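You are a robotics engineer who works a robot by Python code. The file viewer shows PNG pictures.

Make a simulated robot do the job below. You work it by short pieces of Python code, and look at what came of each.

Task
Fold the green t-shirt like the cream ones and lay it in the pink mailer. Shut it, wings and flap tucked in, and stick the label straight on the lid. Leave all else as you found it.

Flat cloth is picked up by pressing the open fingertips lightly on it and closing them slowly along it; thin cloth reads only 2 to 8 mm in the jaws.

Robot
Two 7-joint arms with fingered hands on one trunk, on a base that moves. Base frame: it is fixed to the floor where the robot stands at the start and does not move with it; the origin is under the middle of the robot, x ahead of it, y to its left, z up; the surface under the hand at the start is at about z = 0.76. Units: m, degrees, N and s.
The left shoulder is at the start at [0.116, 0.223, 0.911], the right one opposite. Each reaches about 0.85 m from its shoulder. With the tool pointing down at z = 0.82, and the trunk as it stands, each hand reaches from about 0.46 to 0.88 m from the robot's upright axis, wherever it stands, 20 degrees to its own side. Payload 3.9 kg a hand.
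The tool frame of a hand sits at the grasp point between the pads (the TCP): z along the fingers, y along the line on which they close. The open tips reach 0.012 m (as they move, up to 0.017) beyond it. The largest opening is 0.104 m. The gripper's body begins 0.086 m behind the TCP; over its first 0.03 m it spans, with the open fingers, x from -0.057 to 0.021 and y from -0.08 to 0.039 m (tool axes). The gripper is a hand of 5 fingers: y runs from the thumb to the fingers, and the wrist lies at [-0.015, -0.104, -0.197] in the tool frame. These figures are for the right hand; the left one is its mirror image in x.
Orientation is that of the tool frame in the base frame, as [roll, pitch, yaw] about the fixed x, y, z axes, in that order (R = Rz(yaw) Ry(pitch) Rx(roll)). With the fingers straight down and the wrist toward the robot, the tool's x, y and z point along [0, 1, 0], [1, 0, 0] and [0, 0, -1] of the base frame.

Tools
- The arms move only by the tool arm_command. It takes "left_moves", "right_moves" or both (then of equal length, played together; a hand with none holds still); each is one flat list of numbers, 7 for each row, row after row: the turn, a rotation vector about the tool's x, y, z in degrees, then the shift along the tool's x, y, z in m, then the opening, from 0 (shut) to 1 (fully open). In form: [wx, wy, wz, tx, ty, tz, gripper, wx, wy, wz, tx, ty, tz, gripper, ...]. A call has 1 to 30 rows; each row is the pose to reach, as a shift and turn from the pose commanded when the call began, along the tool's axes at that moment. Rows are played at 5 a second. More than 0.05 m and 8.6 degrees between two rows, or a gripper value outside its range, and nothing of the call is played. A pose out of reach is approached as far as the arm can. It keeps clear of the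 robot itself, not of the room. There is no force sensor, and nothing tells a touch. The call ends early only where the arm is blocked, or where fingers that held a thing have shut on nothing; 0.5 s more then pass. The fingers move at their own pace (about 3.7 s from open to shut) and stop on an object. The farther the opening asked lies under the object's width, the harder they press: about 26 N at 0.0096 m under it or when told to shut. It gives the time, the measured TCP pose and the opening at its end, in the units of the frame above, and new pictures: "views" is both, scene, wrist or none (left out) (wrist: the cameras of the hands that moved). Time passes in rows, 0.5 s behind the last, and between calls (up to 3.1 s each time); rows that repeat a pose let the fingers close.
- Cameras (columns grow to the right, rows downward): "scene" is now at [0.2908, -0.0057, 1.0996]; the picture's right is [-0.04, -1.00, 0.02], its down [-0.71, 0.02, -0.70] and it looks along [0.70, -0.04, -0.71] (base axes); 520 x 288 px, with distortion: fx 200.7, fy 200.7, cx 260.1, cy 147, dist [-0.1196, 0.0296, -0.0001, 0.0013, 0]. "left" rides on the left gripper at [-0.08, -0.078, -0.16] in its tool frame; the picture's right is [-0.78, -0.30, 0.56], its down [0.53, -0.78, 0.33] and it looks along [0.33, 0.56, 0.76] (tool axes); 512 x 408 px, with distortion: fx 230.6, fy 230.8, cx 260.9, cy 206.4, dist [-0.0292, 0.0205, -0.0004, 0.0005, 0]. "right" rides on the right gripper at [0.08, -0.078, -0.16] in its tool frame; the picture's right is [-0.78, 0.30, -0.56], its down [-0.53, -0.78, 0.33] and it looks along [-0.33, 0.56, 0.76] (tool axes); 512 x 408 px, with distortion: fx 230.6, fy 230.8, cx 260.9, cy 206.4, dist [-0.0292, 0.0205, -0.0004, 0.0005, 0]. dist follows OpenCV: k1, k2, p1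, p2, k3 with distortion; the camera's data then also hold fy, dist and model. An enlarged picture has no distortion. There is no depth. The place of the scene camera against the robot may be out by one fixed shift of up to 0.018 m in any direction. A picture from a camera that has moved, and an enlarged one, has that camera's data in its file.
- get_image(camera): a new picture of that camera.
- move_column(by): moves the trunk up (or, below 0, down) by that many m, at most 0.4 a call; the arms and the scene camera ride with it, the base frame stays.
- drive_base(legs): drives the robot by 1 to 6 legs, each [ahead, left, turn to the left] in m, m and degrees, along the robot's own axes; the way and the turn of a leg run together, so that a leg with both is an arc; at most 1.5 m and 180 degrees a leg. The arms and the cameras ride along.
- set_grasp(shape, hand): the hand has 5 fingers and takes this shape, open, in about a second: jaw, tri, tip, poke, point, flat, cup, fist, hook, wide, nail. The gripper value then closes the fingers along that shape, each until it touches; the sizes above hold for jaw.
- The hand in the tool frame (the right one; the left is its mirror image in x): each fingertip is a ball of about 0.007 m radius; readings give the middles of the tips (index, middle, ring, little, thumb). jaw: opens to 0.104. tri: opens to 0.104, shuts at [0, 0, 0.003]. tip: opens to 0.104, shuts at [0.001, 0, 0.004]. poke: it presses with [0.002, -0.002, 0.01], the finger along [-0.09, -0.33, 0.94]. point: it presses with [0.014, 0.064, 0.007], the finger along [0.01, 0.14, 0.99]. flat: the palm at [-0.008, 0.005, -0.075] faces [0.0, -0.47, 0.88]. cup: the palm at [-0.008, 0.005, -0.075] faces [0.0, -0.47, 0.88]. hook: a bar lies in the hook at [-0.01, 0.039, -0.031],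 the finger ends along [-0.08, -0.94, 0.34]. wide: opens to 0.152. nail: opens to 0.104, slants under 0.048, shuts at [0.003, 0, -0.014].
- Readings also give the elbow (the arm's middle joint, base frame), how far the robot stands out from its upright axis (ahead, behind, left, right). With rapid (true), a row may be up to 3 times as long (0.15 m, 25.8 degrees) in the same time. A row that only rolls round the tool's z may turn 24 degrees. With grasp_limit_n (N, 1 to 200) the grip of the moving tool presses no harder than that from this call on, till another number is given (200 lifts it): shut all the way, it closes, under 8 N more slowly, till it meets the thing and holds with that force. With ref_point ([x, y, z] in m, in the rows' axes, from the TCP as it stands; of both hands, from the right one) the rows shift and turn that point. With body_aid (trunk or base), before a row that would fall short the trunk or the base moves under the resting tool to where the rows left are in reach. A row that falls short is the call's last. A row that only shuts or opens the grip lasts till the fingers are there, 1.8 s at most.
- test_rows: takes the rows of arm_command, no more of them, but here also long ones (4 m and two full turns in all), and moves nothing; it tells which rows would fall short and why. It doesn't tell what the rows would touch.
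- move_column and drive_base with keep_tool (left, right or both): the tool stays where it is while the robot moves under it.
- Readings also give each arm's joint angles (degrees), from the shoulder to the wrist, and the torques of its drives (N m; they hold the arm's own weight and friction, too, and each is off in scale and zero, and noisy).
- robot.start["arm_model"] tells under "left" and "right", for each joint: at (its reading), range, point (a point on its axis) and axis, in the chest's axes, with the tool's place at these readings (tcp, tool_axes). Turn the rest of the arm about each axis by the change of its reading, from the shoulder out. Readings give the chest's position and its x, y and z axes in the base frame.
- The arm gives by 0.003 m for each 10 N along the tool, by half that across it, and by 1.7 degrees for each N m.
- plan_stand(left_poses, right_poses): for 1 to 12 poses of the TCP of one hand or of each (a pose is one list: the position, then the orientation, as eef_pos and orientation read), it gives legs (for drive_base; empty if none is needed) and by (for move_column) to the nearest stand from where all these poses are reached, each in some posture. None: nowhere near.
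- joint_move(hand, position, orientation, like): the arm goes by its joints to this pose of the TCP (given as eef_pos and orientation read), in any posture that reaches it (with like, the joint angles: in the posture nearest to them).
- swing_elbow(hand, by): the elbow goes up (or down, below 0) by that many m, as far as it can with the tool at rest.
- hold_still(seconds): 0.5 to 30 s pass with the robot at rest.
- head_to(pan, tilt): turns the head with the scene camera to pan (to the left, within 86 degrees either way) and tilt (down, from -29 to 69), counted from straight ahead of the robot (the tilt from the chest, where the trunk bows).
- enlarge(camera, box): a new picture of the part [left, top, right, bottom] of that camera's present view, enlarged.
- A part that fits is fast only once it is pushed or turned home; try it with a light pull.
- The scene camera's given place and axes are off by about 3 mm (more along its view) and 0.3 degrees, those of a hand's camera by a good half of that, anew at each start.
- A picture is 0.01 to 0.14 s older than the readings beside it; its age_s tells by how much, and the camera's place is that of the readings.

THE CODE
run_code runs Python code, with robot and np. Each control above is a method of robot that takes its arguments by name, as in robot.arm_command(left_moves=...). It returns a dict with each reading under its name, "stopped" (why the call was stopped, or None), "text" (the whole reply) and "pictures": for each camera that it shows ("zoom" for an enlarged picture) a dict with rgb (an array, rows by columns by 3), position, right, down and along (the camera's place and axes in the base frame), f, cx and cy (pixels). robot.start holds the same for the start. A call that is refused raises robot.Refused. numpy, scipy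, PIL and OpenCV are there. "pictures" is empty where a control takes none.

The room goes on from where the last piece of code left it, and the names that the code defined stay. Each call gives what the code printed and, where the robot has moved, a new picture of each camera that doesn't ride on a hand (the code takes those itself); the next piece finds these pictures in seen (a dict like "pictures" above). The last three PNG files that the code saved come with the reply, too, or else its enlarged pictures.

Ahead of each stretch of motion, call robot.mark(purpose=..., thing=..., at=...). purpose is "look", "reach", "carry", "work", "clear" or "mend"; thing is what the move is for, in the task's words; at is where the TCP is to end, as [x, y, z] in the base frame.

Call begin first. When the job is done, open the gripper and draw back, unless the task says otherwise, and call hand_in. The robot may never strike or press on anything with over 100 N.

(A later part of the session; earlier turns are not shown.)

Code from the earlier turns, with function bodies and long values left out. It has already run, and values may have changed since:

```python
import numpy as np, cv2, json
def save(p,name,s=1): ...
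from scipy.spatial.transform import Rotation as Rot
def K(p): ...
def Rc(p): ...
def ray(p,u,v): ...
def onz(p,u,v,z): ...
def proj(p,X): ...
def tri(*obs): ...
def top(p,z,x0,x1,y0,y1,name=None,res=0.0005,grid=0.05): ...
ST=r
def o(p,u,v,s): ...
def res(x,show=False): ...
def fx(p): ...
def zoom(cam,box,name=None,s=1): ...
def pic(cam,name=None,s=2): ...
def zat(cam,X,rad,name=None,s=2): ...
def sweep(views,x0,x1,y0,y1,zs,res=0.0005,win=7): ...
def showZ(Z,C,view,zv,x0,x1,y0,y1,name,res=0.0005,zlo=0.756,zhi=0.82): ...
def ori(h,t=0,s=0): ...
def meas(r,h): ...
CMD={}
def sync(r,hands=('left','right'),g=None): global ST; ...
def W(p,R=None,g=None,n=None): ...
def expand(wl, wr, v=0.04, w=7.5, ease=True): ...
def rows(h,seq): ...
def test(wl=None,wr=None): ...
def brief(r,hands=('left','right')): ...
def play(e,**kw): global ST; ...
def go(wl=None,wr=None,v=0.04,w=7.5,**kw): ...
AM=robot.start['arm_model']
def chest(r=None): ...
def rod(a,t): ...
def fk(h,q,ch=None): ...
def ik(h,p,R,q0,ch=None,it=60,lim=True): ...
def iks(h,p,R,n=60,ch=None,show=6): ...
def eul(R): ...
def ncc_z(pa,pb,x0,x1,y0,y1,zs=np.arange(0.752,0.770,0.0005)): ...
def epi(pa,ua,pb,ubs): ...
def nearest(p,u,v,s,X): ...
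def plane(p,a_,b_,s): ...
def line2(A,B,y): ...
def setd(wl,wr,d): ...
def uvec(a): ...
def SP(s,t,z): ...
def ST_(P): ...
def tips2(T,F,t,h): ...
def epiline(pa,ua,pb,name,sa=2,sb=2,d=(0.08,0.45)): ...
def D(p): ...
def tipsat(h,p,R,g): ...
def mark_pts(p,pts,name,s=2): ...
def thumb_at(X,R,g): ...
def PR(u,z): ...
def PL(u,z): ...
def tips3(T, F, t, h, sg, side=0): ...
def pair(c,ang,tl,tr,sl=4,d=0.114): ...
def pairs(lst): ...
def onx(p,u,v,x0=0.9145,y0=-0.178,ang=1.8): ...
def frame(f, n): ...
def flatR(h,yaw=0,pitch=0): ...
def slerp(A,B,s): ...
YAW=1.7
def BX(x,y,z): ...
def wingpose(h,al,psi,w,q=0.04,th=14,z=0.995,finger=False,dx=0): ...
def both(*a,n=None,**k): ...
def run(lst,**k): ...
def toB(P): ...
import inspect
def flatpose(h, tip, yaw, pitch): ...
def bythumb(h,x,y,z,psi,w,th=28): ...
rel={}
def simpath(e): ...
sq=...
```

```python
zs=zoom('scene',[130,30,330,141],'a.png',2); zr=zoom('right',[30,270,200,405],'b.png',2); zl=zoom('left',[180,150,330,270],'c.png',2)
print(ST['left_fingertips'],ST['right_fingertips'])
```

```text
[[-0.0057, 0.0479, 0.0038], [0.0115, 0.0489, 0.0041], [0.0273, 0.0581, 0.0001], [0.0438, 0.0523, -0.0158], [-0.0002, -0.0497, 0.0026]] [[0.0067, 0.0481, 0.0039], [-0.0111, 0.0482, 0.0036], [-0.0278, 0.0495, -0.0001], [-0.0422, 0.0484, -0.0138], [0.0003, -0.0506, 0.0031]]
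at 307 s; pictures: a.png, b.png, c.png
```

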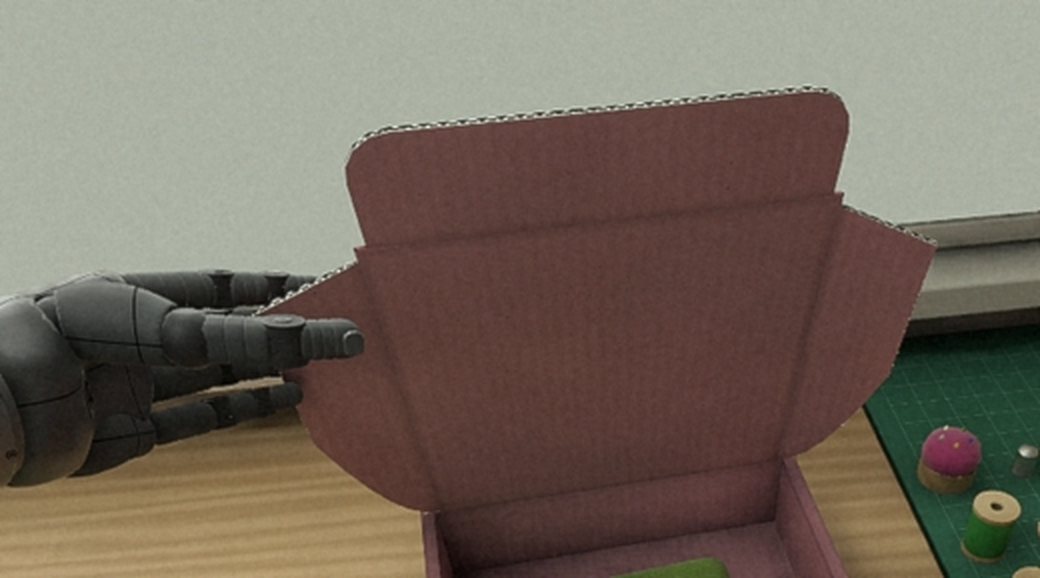

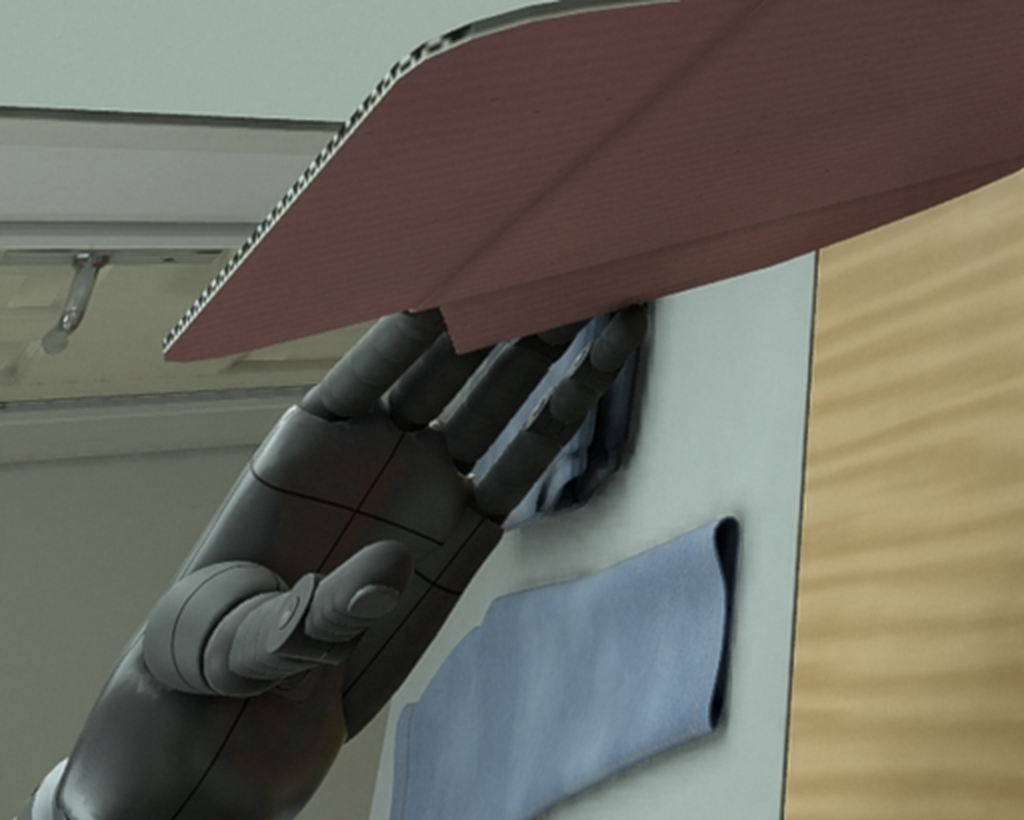

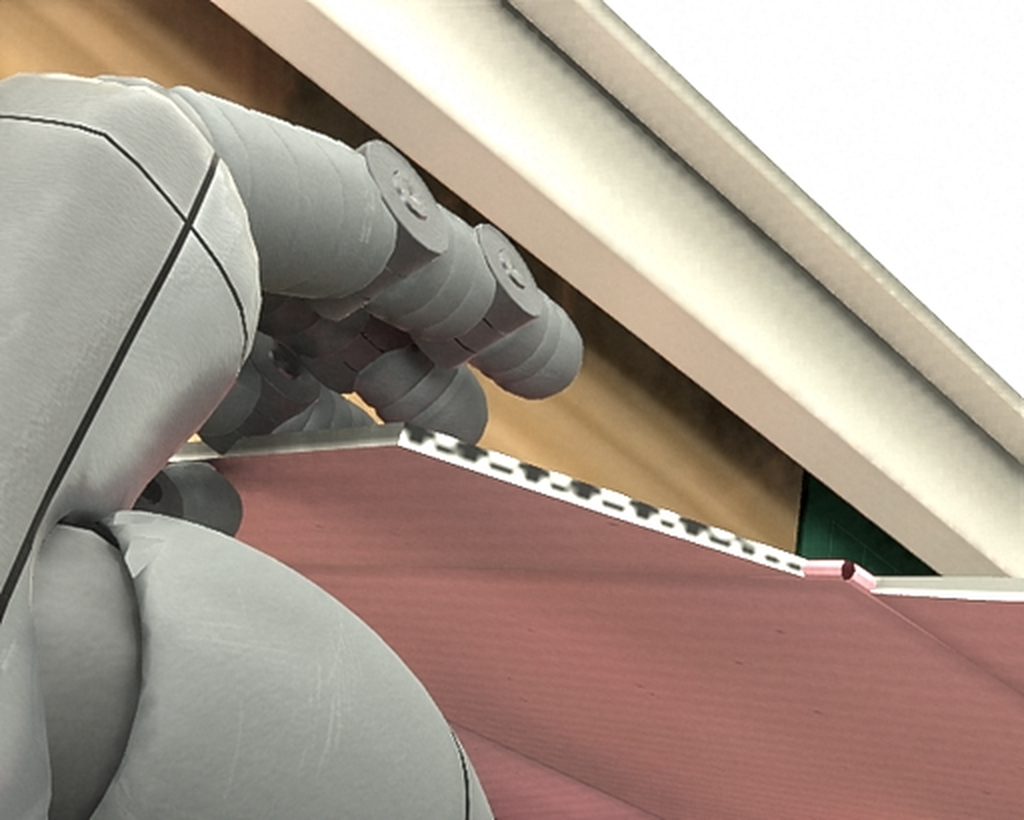

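```python
z1=zoom('scene',[180,110,330,205],'a.png',2)
z2=zoom('right',[170,230,370,408],'b.png',2)
z3=zoom('left',[110,200,450,408],'c.png',2)
print(z1['rgb'].shape,z2['rgb'].shape,z3['rgb'].shape)
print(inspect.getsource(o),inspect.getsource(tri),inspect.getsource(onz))
```

```text
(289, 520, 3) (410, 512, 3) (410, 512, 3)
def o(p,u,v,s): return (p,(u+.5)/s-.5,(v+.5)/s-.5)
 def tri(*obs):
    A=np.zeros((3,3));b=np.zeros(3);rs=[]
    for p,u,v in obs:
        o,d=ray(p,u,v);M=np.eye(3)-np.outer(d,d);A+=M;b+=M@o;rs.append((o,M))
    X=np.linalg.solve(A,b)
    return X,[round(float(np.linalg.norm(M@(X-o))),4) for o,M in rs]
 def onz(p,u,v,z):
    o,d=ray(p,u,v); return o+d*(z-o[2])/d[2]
at 307 s; pictures: a.png, b.png, c.png
```

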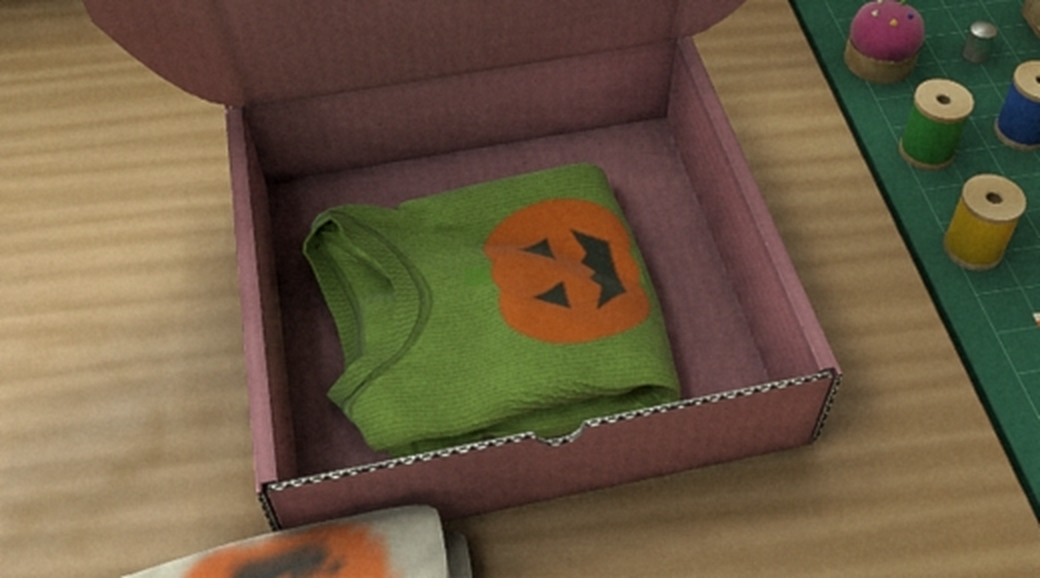

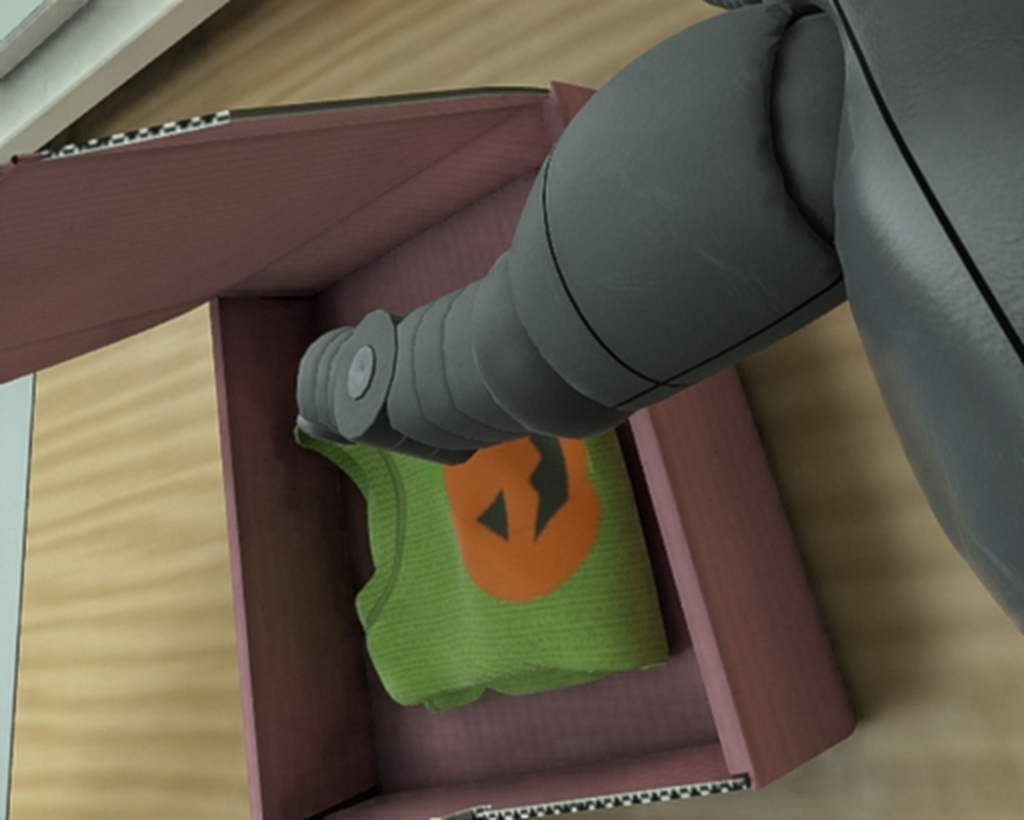

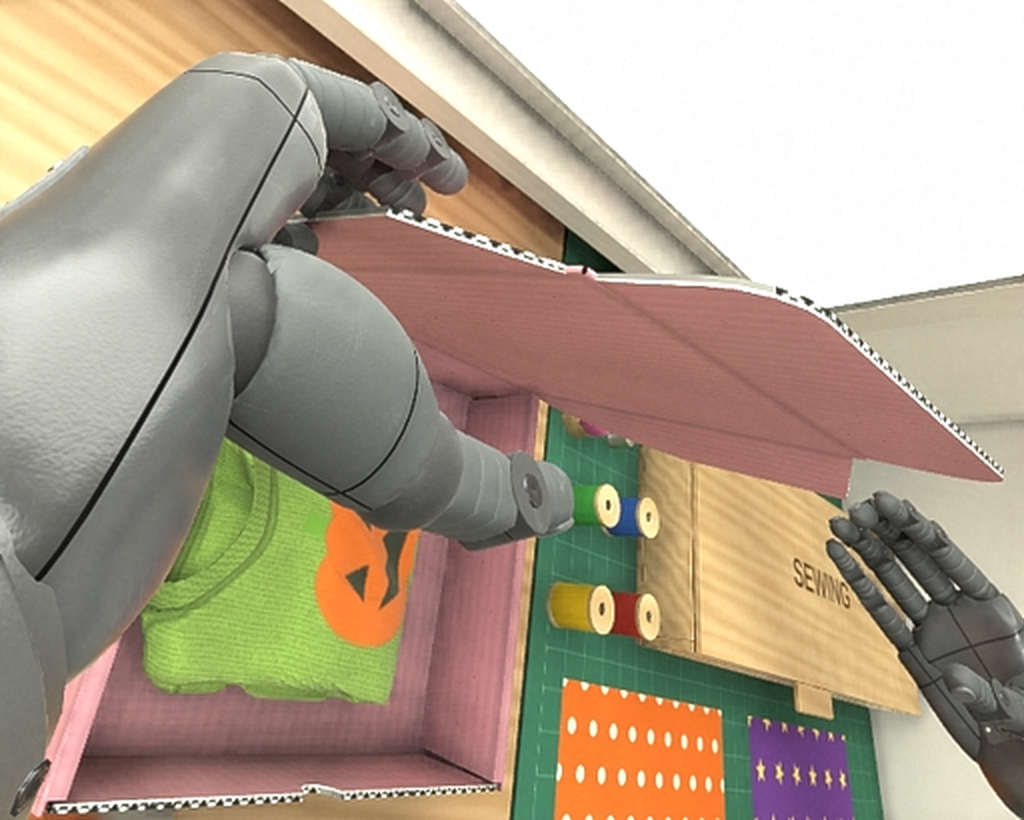

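```python
FL=onz(*o(z1,258,488,2),0.828); FR=onz(*o(z1,842,372,2),0.828); BL=onz(*o(z1,227,108,2),0.828); BR=onz(*o(z1,692,37,2),0.828)
print(FL.round(4),FR.round(4),BL.round(4),BR.round(4))
print('FR',tri(o(z1,842,372,2),o(z2,755,785,2),o(z3,503,788,2)))
print('BL',tri(o(z1,227,108,2),o(z2,210,298,2)),'BR',tri(o(z1,692,37,2),o(z2,552,83,2)))
d=FL-FR; print('yaw',np.degrees(np.arctan2(d[1],d[0]))-90, np.degrees(np.arctan2(*(BL-FL)[[1,0]])),np.degrees(np.arctan2(*(BR-FR)[[1,0]])))
print('lidTL',tri(o(zs,356,248,2),o(zl,850,572,2),o(zr,415,310,2)))
print('lidTR',tri(o(zs,843,194,2),o(z2,16,160,2),o(z3,852,458,2)))
print('wingL tip',tri(o(zs,258,313,2),o(zl,402,436,2),o(zr,458,352,2)))
print('wingR tip',tri(o(zs,936,243,2),o(z2,228,118,2),o(z3,848,497,2)))
print('flapTL',tri(o(zs,378,131,2),o(z3,800,300,2),o(zr,166,350,2)),'flapTR',tri(o(zs,815,89,2),o(z3,1000,470,2),o(zr,410,62,2)))
p,R,g=CMD['left']; print([ (p+R@np.array(t)).round(4) for t in ST['left_fingertips']])
```

```text
[ 0.6339 -0.0223  0.828 ] [ 0.6541 -0.2742  0.828 ] [ 0.8612 -0.0024  0.828 ] [ 0.8817 -0.258   0.828 ]
FR (array([ 0.654 , -0.2725,  0.8263]), [0.0022, 0.0019, 0.0025])
BL (array([ 0.8529, -0.0042,  0.836 ]), [0.0003, 0.0003]) BR (array([ 0.8745, -0.2556,  0.8348]), [0.0004, 0.0004])
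yaw 4.57755375011277 4.99636222206749 4.062097380958967
lidTL (array([ 0.8016, -0.018 ,  1.0454]), [0.0019, 0.002, 0.0016])
lidTR (array([ 0.8213, -0.2459,  1.0423]), [0.0039, 0.0025, 0.0049])
wingL tip (array([0.7983, 0.0345, 1.0193]), [0.0036, 0.0033, 0.0023])
wingR tip (array([ 0.8176, -0.2987,  1.0168]), [0.0014, 0.0017, 0.0016])
flapTL (array([ 0.7918, -0.0403,  1.0983]), [0.0028, 0.0041, 0.0033]) flapTR (array([ 0.8064, -0.224 ,  1.0992]), [0.0014, 0.0022, 0.0018])
[array([0.8266, 0.0158, 1.0112]), array([0.8209, 0.0171, 0.9949]), array([0.8219, 0.0249, 0.978 ]), array([0.8061, 0.0392, 0.9677]), array([ 0.738 , -0.0139,  1.04  ])]
at 307 s; pictures: none, as the robot has not moved
```

```python
HB=np.array([0.872,-0.131,0.826]); YAW=4.6
print(BX(-0.225,-0.125,0.828),BX(0,0.125,0.828))
for nm,R in (('direct',ori(YAW+90,15,-15)),('rev55',ori(YAW-90,10,35)),('rev65',ori(YAW-90,10,25))):
    P=BX(-0.155,-0.122,0.813)
    e=expand(None,[W(P+[0,0,0.07],R,0.4),W(P)])
    print(nm,len(e['right']),R.round(2).T.tolist()); simpath(e)
    print([toB(t) for t in tipsat('right',P,R,0.4)], toB(P+R@np.array([-0.043,0.028,-0.015])), 'cam',toB(P+R@np.array([0.08,-0.078,-0.16])))
```

```text
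[ 0.6577 -0.2736  0.828 ] [ 0.862  -0.0064  0.828 ]
direct 21 [[-0.97, -0.01, -0.25], [-0.08, 0.96, 0.26], [0.24, 0.27, -0.93]]
right [ 85.  62. -75.  90. 129. -34.  46.] [ 0.363 -0.618  1.05 ] 0.0
right [ 76.  57. -64.  84. 135. -43.   8.] [ 0.383 -0.603  1.017] 0.0
right [ 73.  51. -59.  80. 134. -54. -20.] [ 0.406 -0.585  0.999] 0.0
right [ 73.  46. -58.  80. 128. -62. -44.] [ 0.425 -0.57   0.992] 0.0
right [ 74.  44. -60.  85. 119. -65. -63.] [ 0.436 -0.561  0.99 ] 0.0
right [ 67.  42. -63.  86. 112. -62. -78.] [ 0.431 -0.552  0.96 ] 0.0
right [ 67.  42. -63.  86. 112. -62. -78.] [ 0.431 -0.552  0.96 ] 0.0
[array([-0.1598, -0.0937, -0.011 ]), array([-0.1433, -0.0949, -0.0068]), array([-0.128 , -0.097 ,  0.0012]), array([-0.1545, -0.1484, -0.0221])] [-0.1173 -0.1016  0.019 ] cam [-0.2737 -0.232   0.0961]
rev55 13 [[0.81, 0.16, 0.56], [0.08, -0.98, 0.17], [0.58, -0.1, -0.81]]
right [ 97.  65. -89.  99. 107. -27.  78.] [ 0.351 -0.624  1.08 ] 0.0
right [106.  64. -99. 112.  62. -35. 126.] [ 0.356 -0.621  1.101] 0.0
right [105.  57. -99. 120.  44. -58. 147.] [ 0.391 -0.605  1.105] 0.0002
right [ 105.   45. -101.  123.   40.  -82.  159.] [ 0.447 -0.566  1.111] 0.0001
right [ 104.   31. -104.  119.   42. -102.  168.] [ 0.504 -0.505  1.11 ] 0.0
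right [ 101.   16. -105.  109.   48. -114.  171.] [ 0.543 -0.435  1.093] 0.0268
right [  88.   16. -105.  105.   35. -114.  171.] [ 0.539 -0.434  1.024] 0.022
right [  88.   16. -105.  105.   35. -114.  171.] [ 0.539 -0.434  1.024] 0.022
[array([-0.1478, -0.1493, -0.008 ]), array([-0.1617, -0.151 , -0.0176]), array([-0.1779, -0.1522, -0.024 ]), array([-0.1539, -0.0949, -0.0194])] [-0.1988 -0.1517 -0.0203] cam [-0.1812 -0.0145  0.1477]
rev65 14 [[0.9, 0.15, 0.42], [0.08, -0.98, 0.17], [0.43, -0.12, -0.89]]
right [ 97.  65. -88.  98. 109. -29.  76.] [ 0.352 -0.623  1.08 ] 0.0
right [107.  63. -99. 109.  71. -35. 118.] [ 0.358 -0.62   1.105] 0.0
right [ 109.   57. -100.  117.   54.  -55.  139.] [ 0.388 -0.605  1.116] 0.0001
right [ 110.   47. -102.  119.   50.  -75.  151.] [ 0.437 -0.572  1.129] 0.0001
right [ 110.   34. -105.  117.   52.  -93.  160.] [ 0.489 -0.519  1.137] 0.0
right [ 108.   20. -107.  109.   58. -107.  167.] [ 0.531 -0.454  1.132] 0.0
right [ 102.   13. -110.  102.   58. -111.  171.] [ 0.549 -0.417  1.102] 0.0002
right [  96.   13. -110.  100.   52. -112.  171.] [ 0.55  -0.417  1.068] 0.0002
[array([-0.1479, -0.1496, -0.0092]), array([-0.1633, -0.1508, -0.0163]), array([-0.1804, -0.1514, -0.0198]), array([-0.1542, -0.0949, -0.0196])] [-0.2003 -0.1504 -0.0126] cam [-0.1501 -0.0141  0.1496]
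at 307 s; pictures: none, as the robot has not moved
```

```python
Rw=ori(YAW+90,13,-3); Pw=BX(-0.158,-0.122,0.812)
R0=CMD['right'][1]
wr=[W([0.728,-0.335,0.955],slerp(R0,Rw,0.55),0.6),W(Pw+[0,-0.004,0.05],Rw,0.36),W(Pw,n=3)]
e=expand(None,wr,w=8.4)
print(len(e['right']))
for p,R,g in e['right'][::3]:
    T=tipsat('right',p,R,g)+[p+R@np.array([-0.045,g*0.052+0.012,-0.03])]
    print(np.round([toB(t) for t in T],3)[[0,2,3,4]].tolist())
robot.mark(purpose='mend',thing='pink mailer',at=Pw.tolist())
r=play(e)
z1=zoom('scene',[230,110,380,205],'a.png',2); pr=pic('right','b.png',2)
```

```text
20
[[-0.059, -0.243, 0.183], [-0.07, -0.252, 0.151], [-0.15, -0.22, 0.201], [-0.077, -0.284, 0.141]]
[[-0.082, -0.213, 0.172], [-0.082, -0.23, 0.142], [-0.17, -0.217, 0.165], [-0.076, -0.264, 0.138]]
[[-0.112, -0.184, 0.157], [-0.099, -0.204, 0.132], [-0.184, -0.213, 0.133], [-0.084, -0.235, 0.137]]
[[-0.138, -0.156, 0.131], [-0.114, -0.175, 0.115], [-0.186, -0.204, 0.102], [-0.094, -0.199, 0.13]]
[[-0.151, -0.129, 0.093], [-0.12, -0.142, 0.086], [-0.173, -0.184, 0.069], [-0.099, -0.157, 0.109]]
[[-0.162, -0.106, 0.052], [-0.128, -0.111, 0.054], [-0.161, -0.16, 0.038], [-0.11, -0.116, 0.084]]
[[-0.164, -0.097, 0.004], [-0.13, -0.099, 0.01], [-0.158, -0.148, -0.005], [-0.115, -0.101, 0.041]]
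right pos [ 0.7239 -0.2654  0.8118] err mm [-0.4 -0.1 -0.2] ang err 0.1 w 0.0377 q [72.1, 37.0, -65.6, 77.2, 114.9, -72.9, -74.2] elbow [0.46, -0.532, 0.971] tq [16.52, 2.71, 6.71, 1.86, 0.91, 0.31, 0.11]
t 312.8 stopped None chest [0.2337, -0.0893, 1.0849]
at 313 s; pictures: scene, a.png, b.png
```

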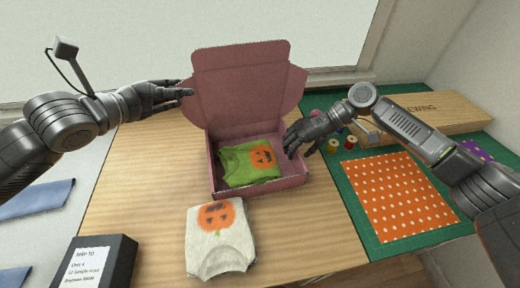

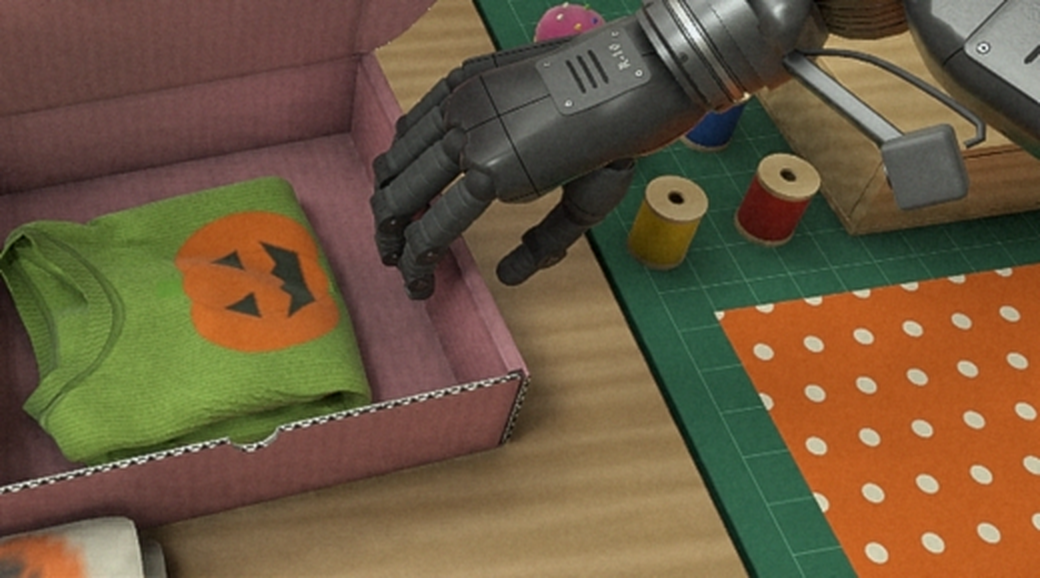

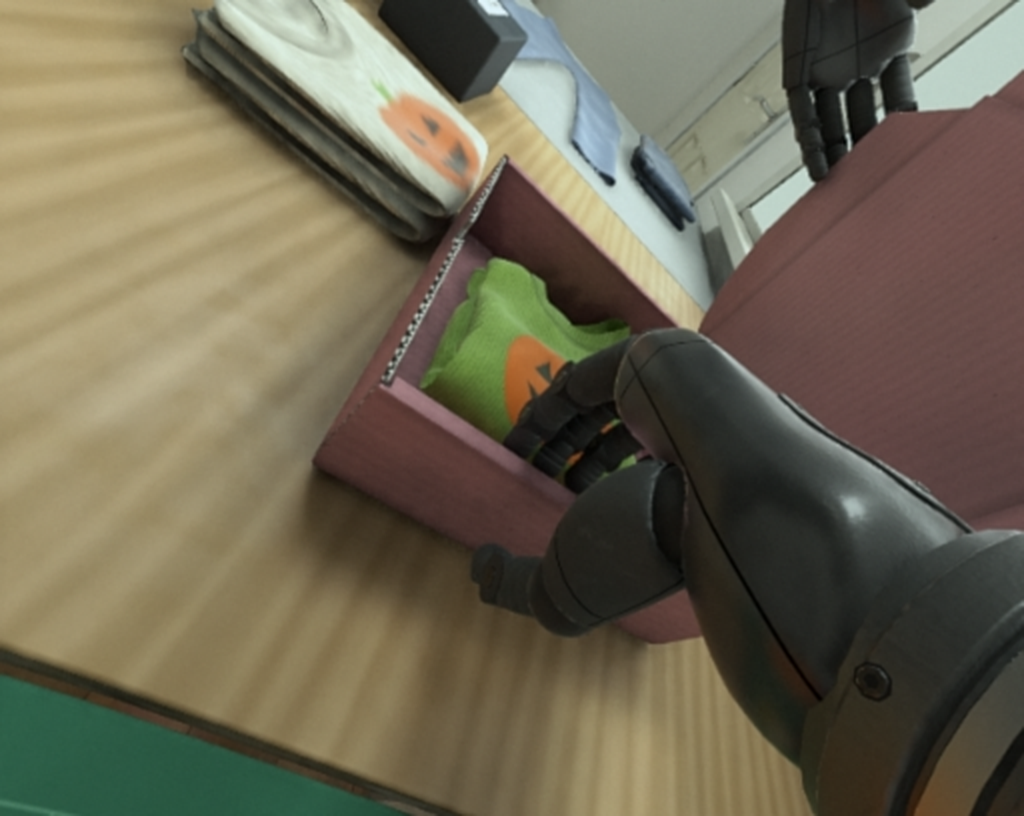

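```python
robot.mark(purpose='mend',thing='pink mailer',at=[0.7645,-0.304,0.812])
r=go(None,[W(None,None,0.0,7),W(None,None,0.0,2)],grasp_limit_n=10)
HB=np.array([0.9185,-0.1775,0.826]); YAW=1.8
P2=BX(-0.158,-0.122,0.8125); R2=ori(YAW+90,13,-3)
if not r['stopped'] and 0.002<r['right_grip_width']<0.014:
    r=go(None,[W(Pw+[0.006,-0.022,0.0005],slerp(Rw,R2,0.4),None,3),W(Pw+[0.022,-0.034,0.0005],slerp(Rw,R2,0.8),None,2),W(P2,R2,None,3)])
ps=pic('scene','a.png',2); pl=pic('left','b.png',2); pr=pic('right','c.png',2)
```

```text
right pos [ 0.7239 -0.2655  0.8122] err mm [-0.4 -0.2  0.2] ang err 0.1 w 0.0122 q [72.2, 36.9, -65.6, 77.1, 115.0, -73.0, -74.2] elbow [0.461, -0.532, 0.972] tq [16.42, 2.98, 6.41, 1.59, 0.44, 0.44, 0.13]
t 316.8 stopped None chest [0.2337, -0.0891, 1.0849]
right pos [ 0.7633 -0.3024  0.8134] err mm [-1.1  2.   0.9] ang err 1.2 w 0.0115 q [74.5, 33.1, -63.6, 62.6, 115.6, -79.0, -81.3] elbow [0.478, -0.516, 0.978] tq [17.48, 6.2, 5.54, -0.4, -0.5, 0.61, 0.42]
t 319.0 stopped None chest [0.2335, -0.0892, 1.0849]
at 319 s; pictures: scene, a.png, b.png, c.png
```

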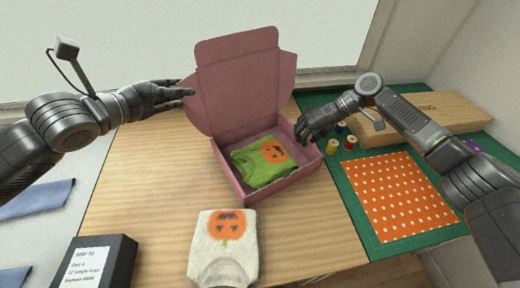

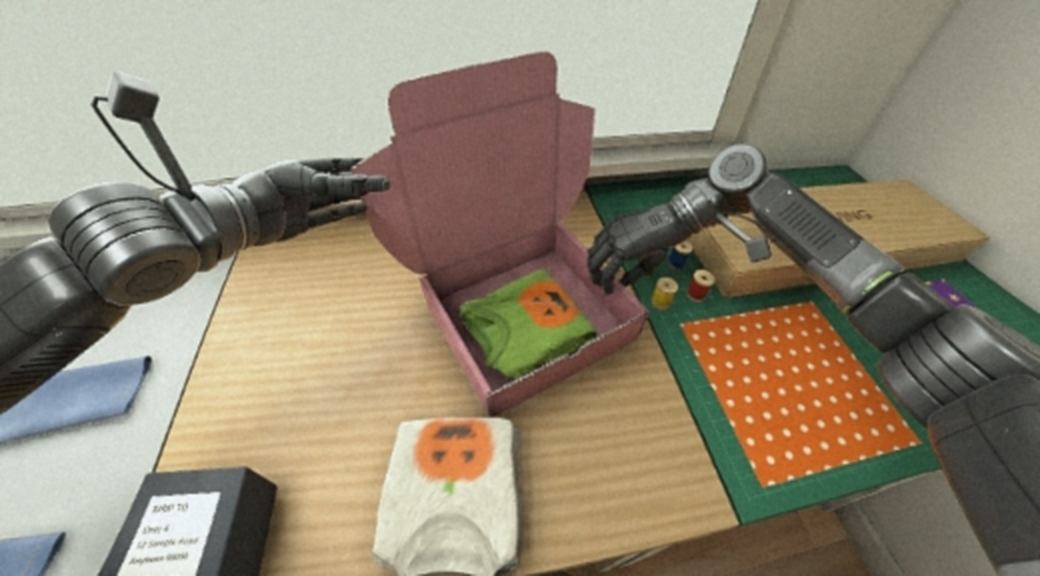

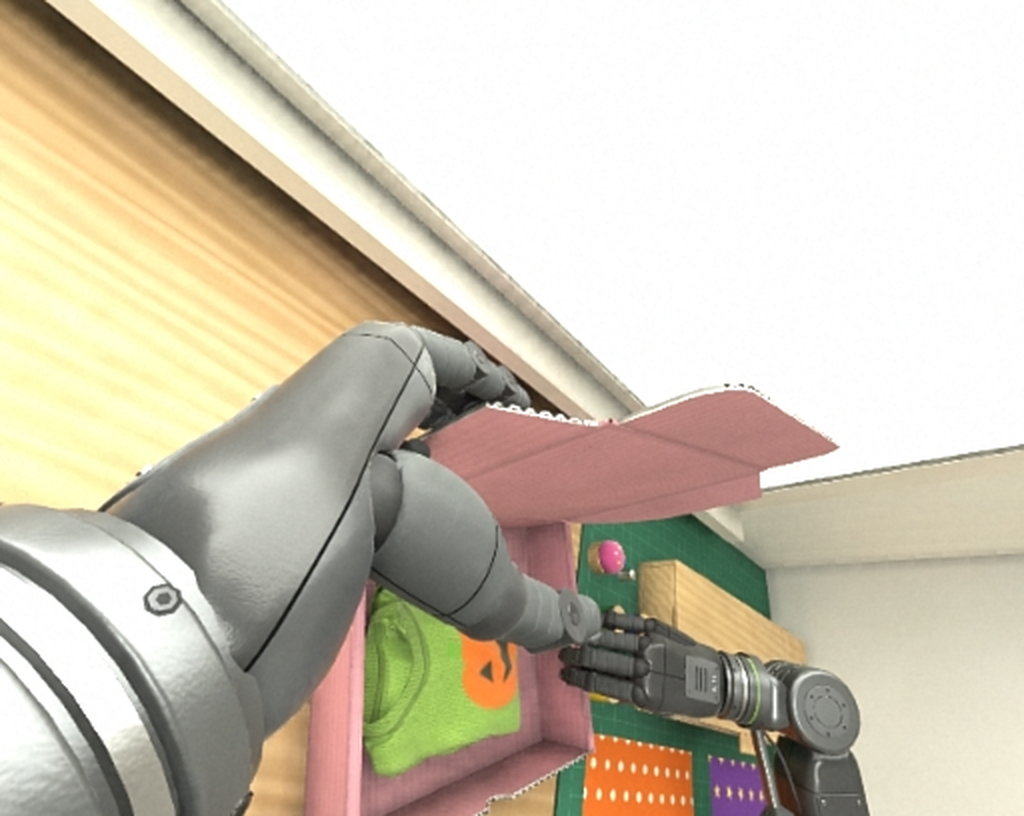

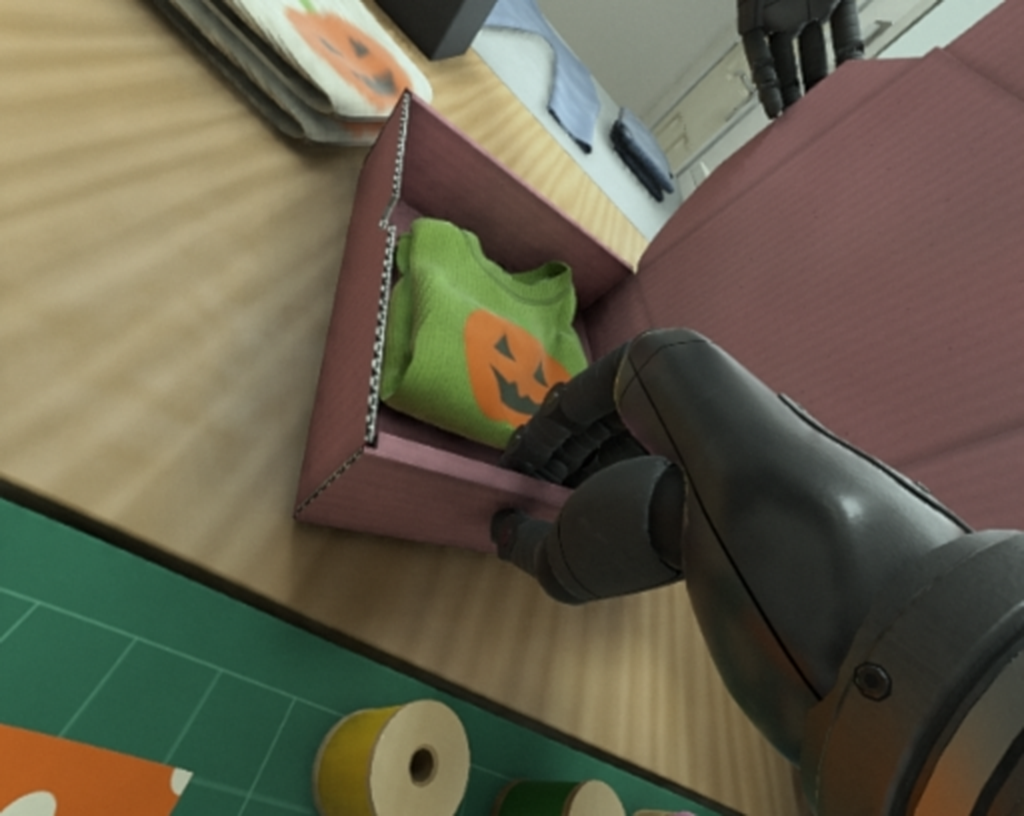

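```python
print(ST['left_fingertips'],ST['left_joint torques'],ST['left_eef_pos'],CMD['left'][0],ST['right_fingertips'])
zs=zoom('scene',[150,68,230,118],'a.png',2); zr=zoom('right',[355,0,460,84],'b.png',2); zl=zoom('left',[190,165,285,240],'c.png',2)
```

```text
[[-0.0057, 0.0479, 0.0038], [0.0105, 0.0499, 0.0041], [0.0286, 0.0549, -0.0002], [0.0447, 0.0437, -0.0126], [-0.0002, -0.0497, 0.0026]] [9.34, 8.13, 7.73, 0.69, -0.88, 0.19, -0.21] [0.7806, 0.0016, 1.0236] [0.7811 0.0045 1.0231] [[0.0064, 0.0096, 0.0029], [-0.0112, 0.0161, 0.0042], [-0.027, 0.0209, 0.0027], [-0.0415, 0.0212, -0.0114], [-0.0018, -0.0092, 0.0021]]
at 319 s; pictures: a.png, b.png, c.png
```

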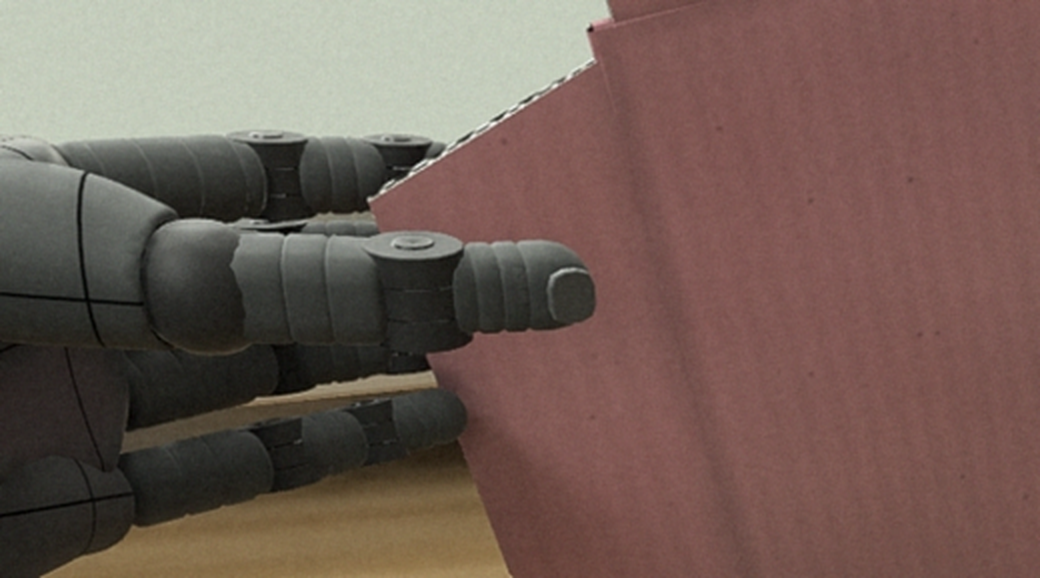

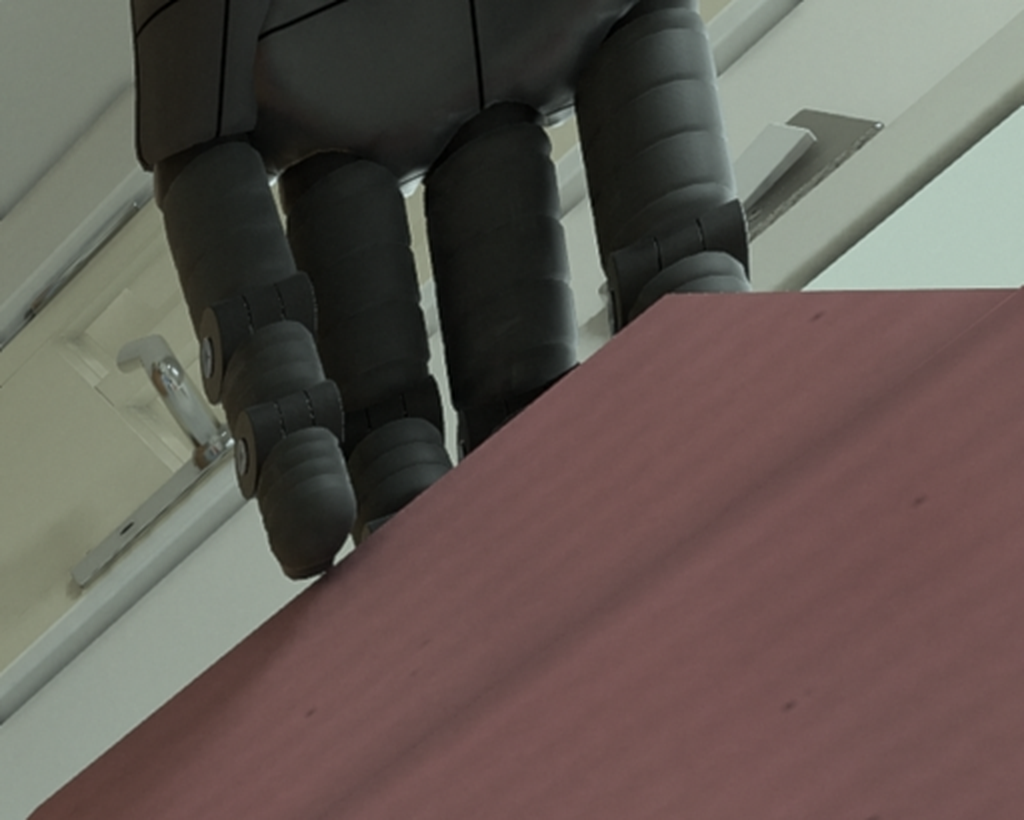

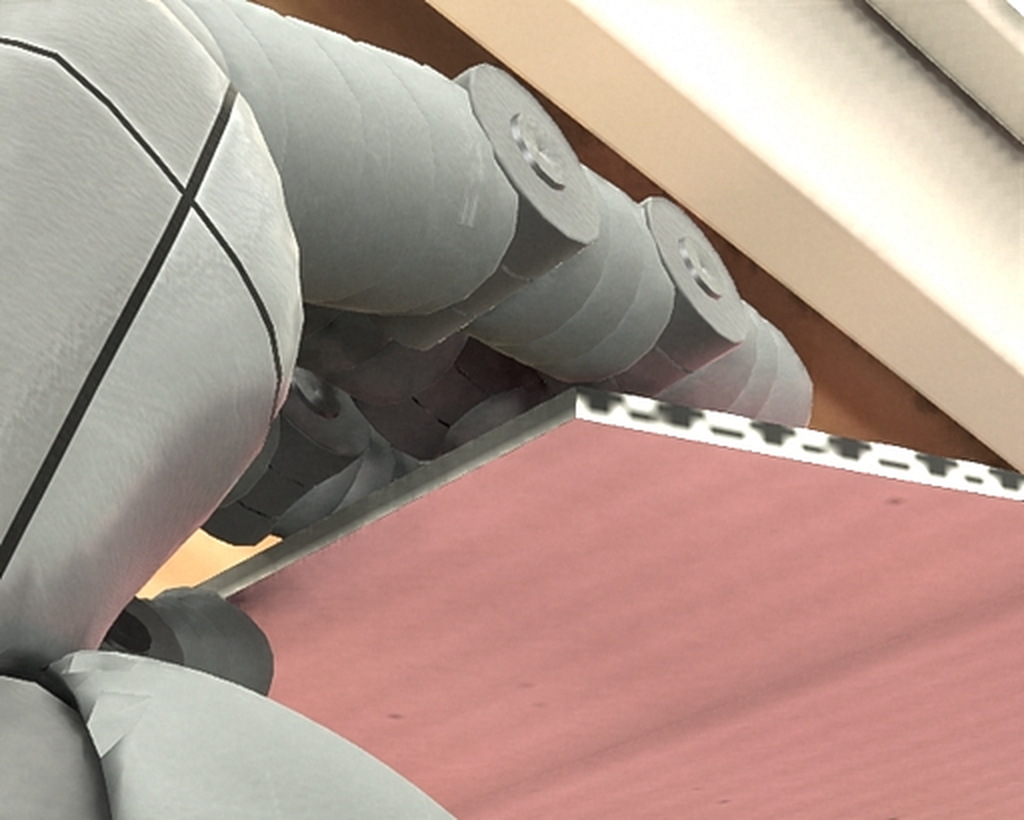

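```python
p,R,g=CMD['left']; piv=np.array([0.036,0.05,-0.008]); X0=p+R@piv; print(X0)
def Rz(a): return Rot.from_euler('z',a,degrees=True).as_matrix()
def Ry(a): return Rot.from_euler('y',a,degrees=True).as_matrix()
R1=Rz(14)@Ry(8)@R; X1=X0+[0.060,-0.044,0.003]; P1=X1-R1@(piv+[0,0.006,-0.002])
robot.mark(purpose='mend',thing='pink mailer',at=P1.tolist())
r=go([W(P1,R1,1.0,8)],None)
print(r['left_fingertips'],r['right_fingertips'],r['right_grip_width'])
ps=pic('scene','a.png',2); pl=pic('left','b.png',2); pr=pic('right','c.png',2)
```

```text
[0.8092 0.0306 0.9742]
left pos [ 0.8524 -0.0479  1.0323] err mm [0.7 0.7 0.4] ang err 0.5 w 0.0973 q [67.9, 43.2, -45.3, 113.9, 37.9, -69.3, 144.3] elbow [0.554, 0.305, 0.97] tq [12.48, 0.22, 5.9, 3.3, -0.06, 1.12, 0.06]
t 321.1 stopped None chest [0.2341, -0.0898, 1.0847]
[[-0.0066, 0.0579, 0.0025], [0.011, 0.06, 0.004], [0.0263, 0.0612, -0.0001], [0.0432, 0.0558, -0.0185], [-0.0001, -0.0602, 0.0008]] [[0.0059, 0.012, 0.0036], [-0.0108, 0.0128, 0.0034], [-0.027, 0.0131, 0.0005], [-0.0427, 0.0104, -0.013], [0.0027, -0.008, 0.0019]] 0.0106
at 322 s; pictures: scene, a.png, b.png, c.png
```

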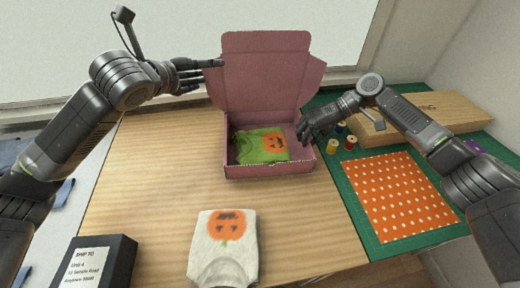

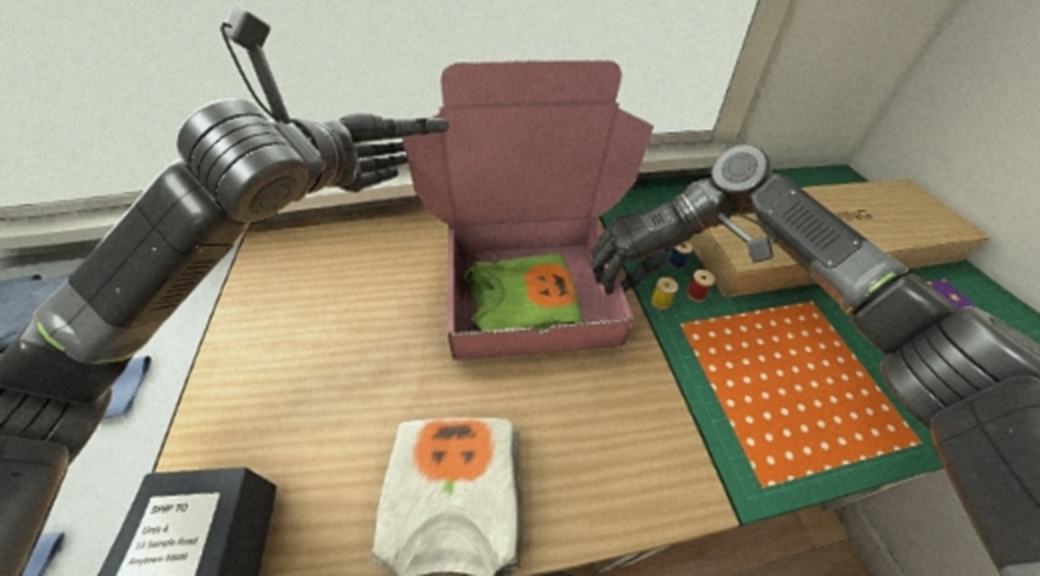

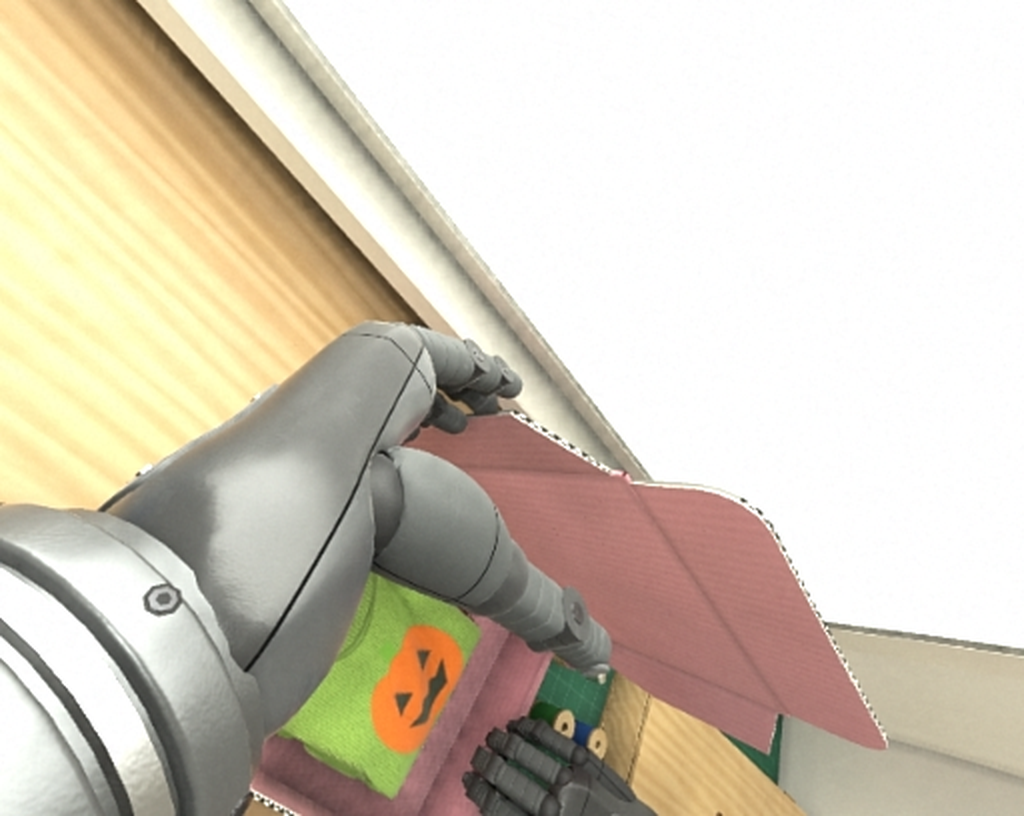

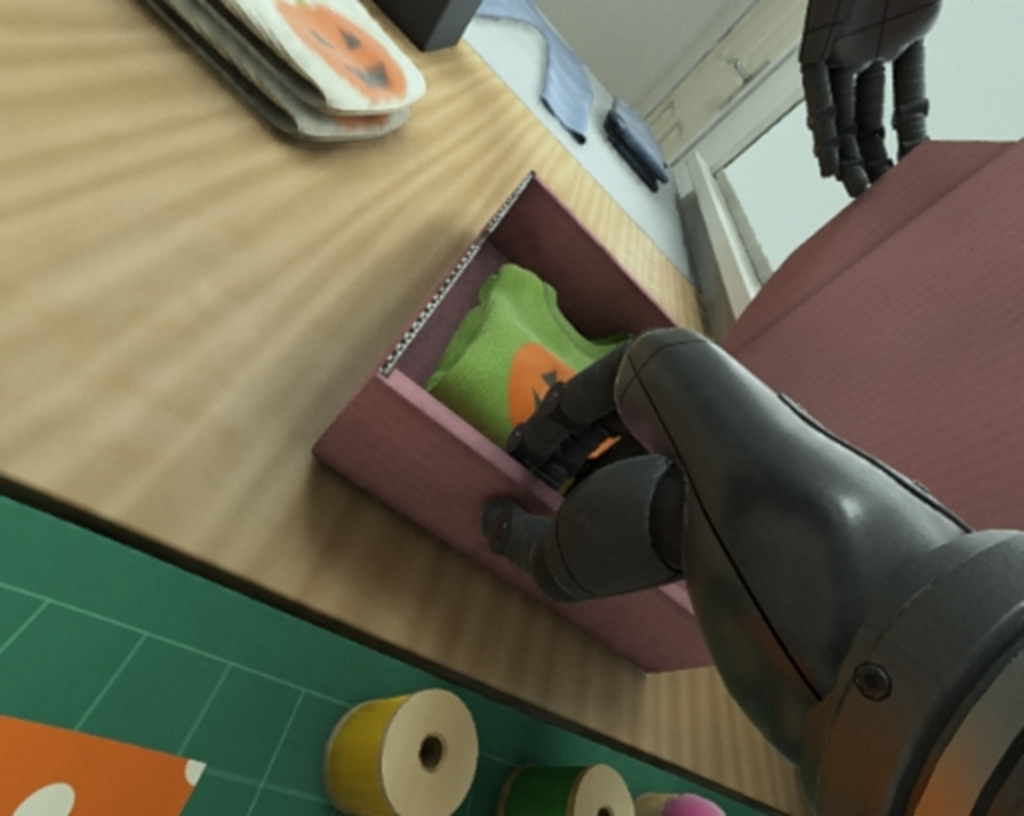

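```python
zs=zoom('scene',[170,52,240,102],'a.png',2); zr=zoom('right',[385,35,490,119],'b.png',2); zl=zoom('left',[190,165,285,240],'c.png',2)
p,R,g=CMD['left']; print([ (p+R@np.array(t)).round(4) for t in ST['left_fingertips']])
```

```text
[array([ 0.8981, -0.0208,  1.0102]), array([ 0.8914, -0.022 ,  0.9937]), array([ 0.8825, -0.0187,  0.981 ]), array([ 0.8615, -0.0067,  0.973 ]), array([ 0.8085, -0.08  ,  1.0598])]
at 325 s; pictures: a.png, b.png, c.png
```

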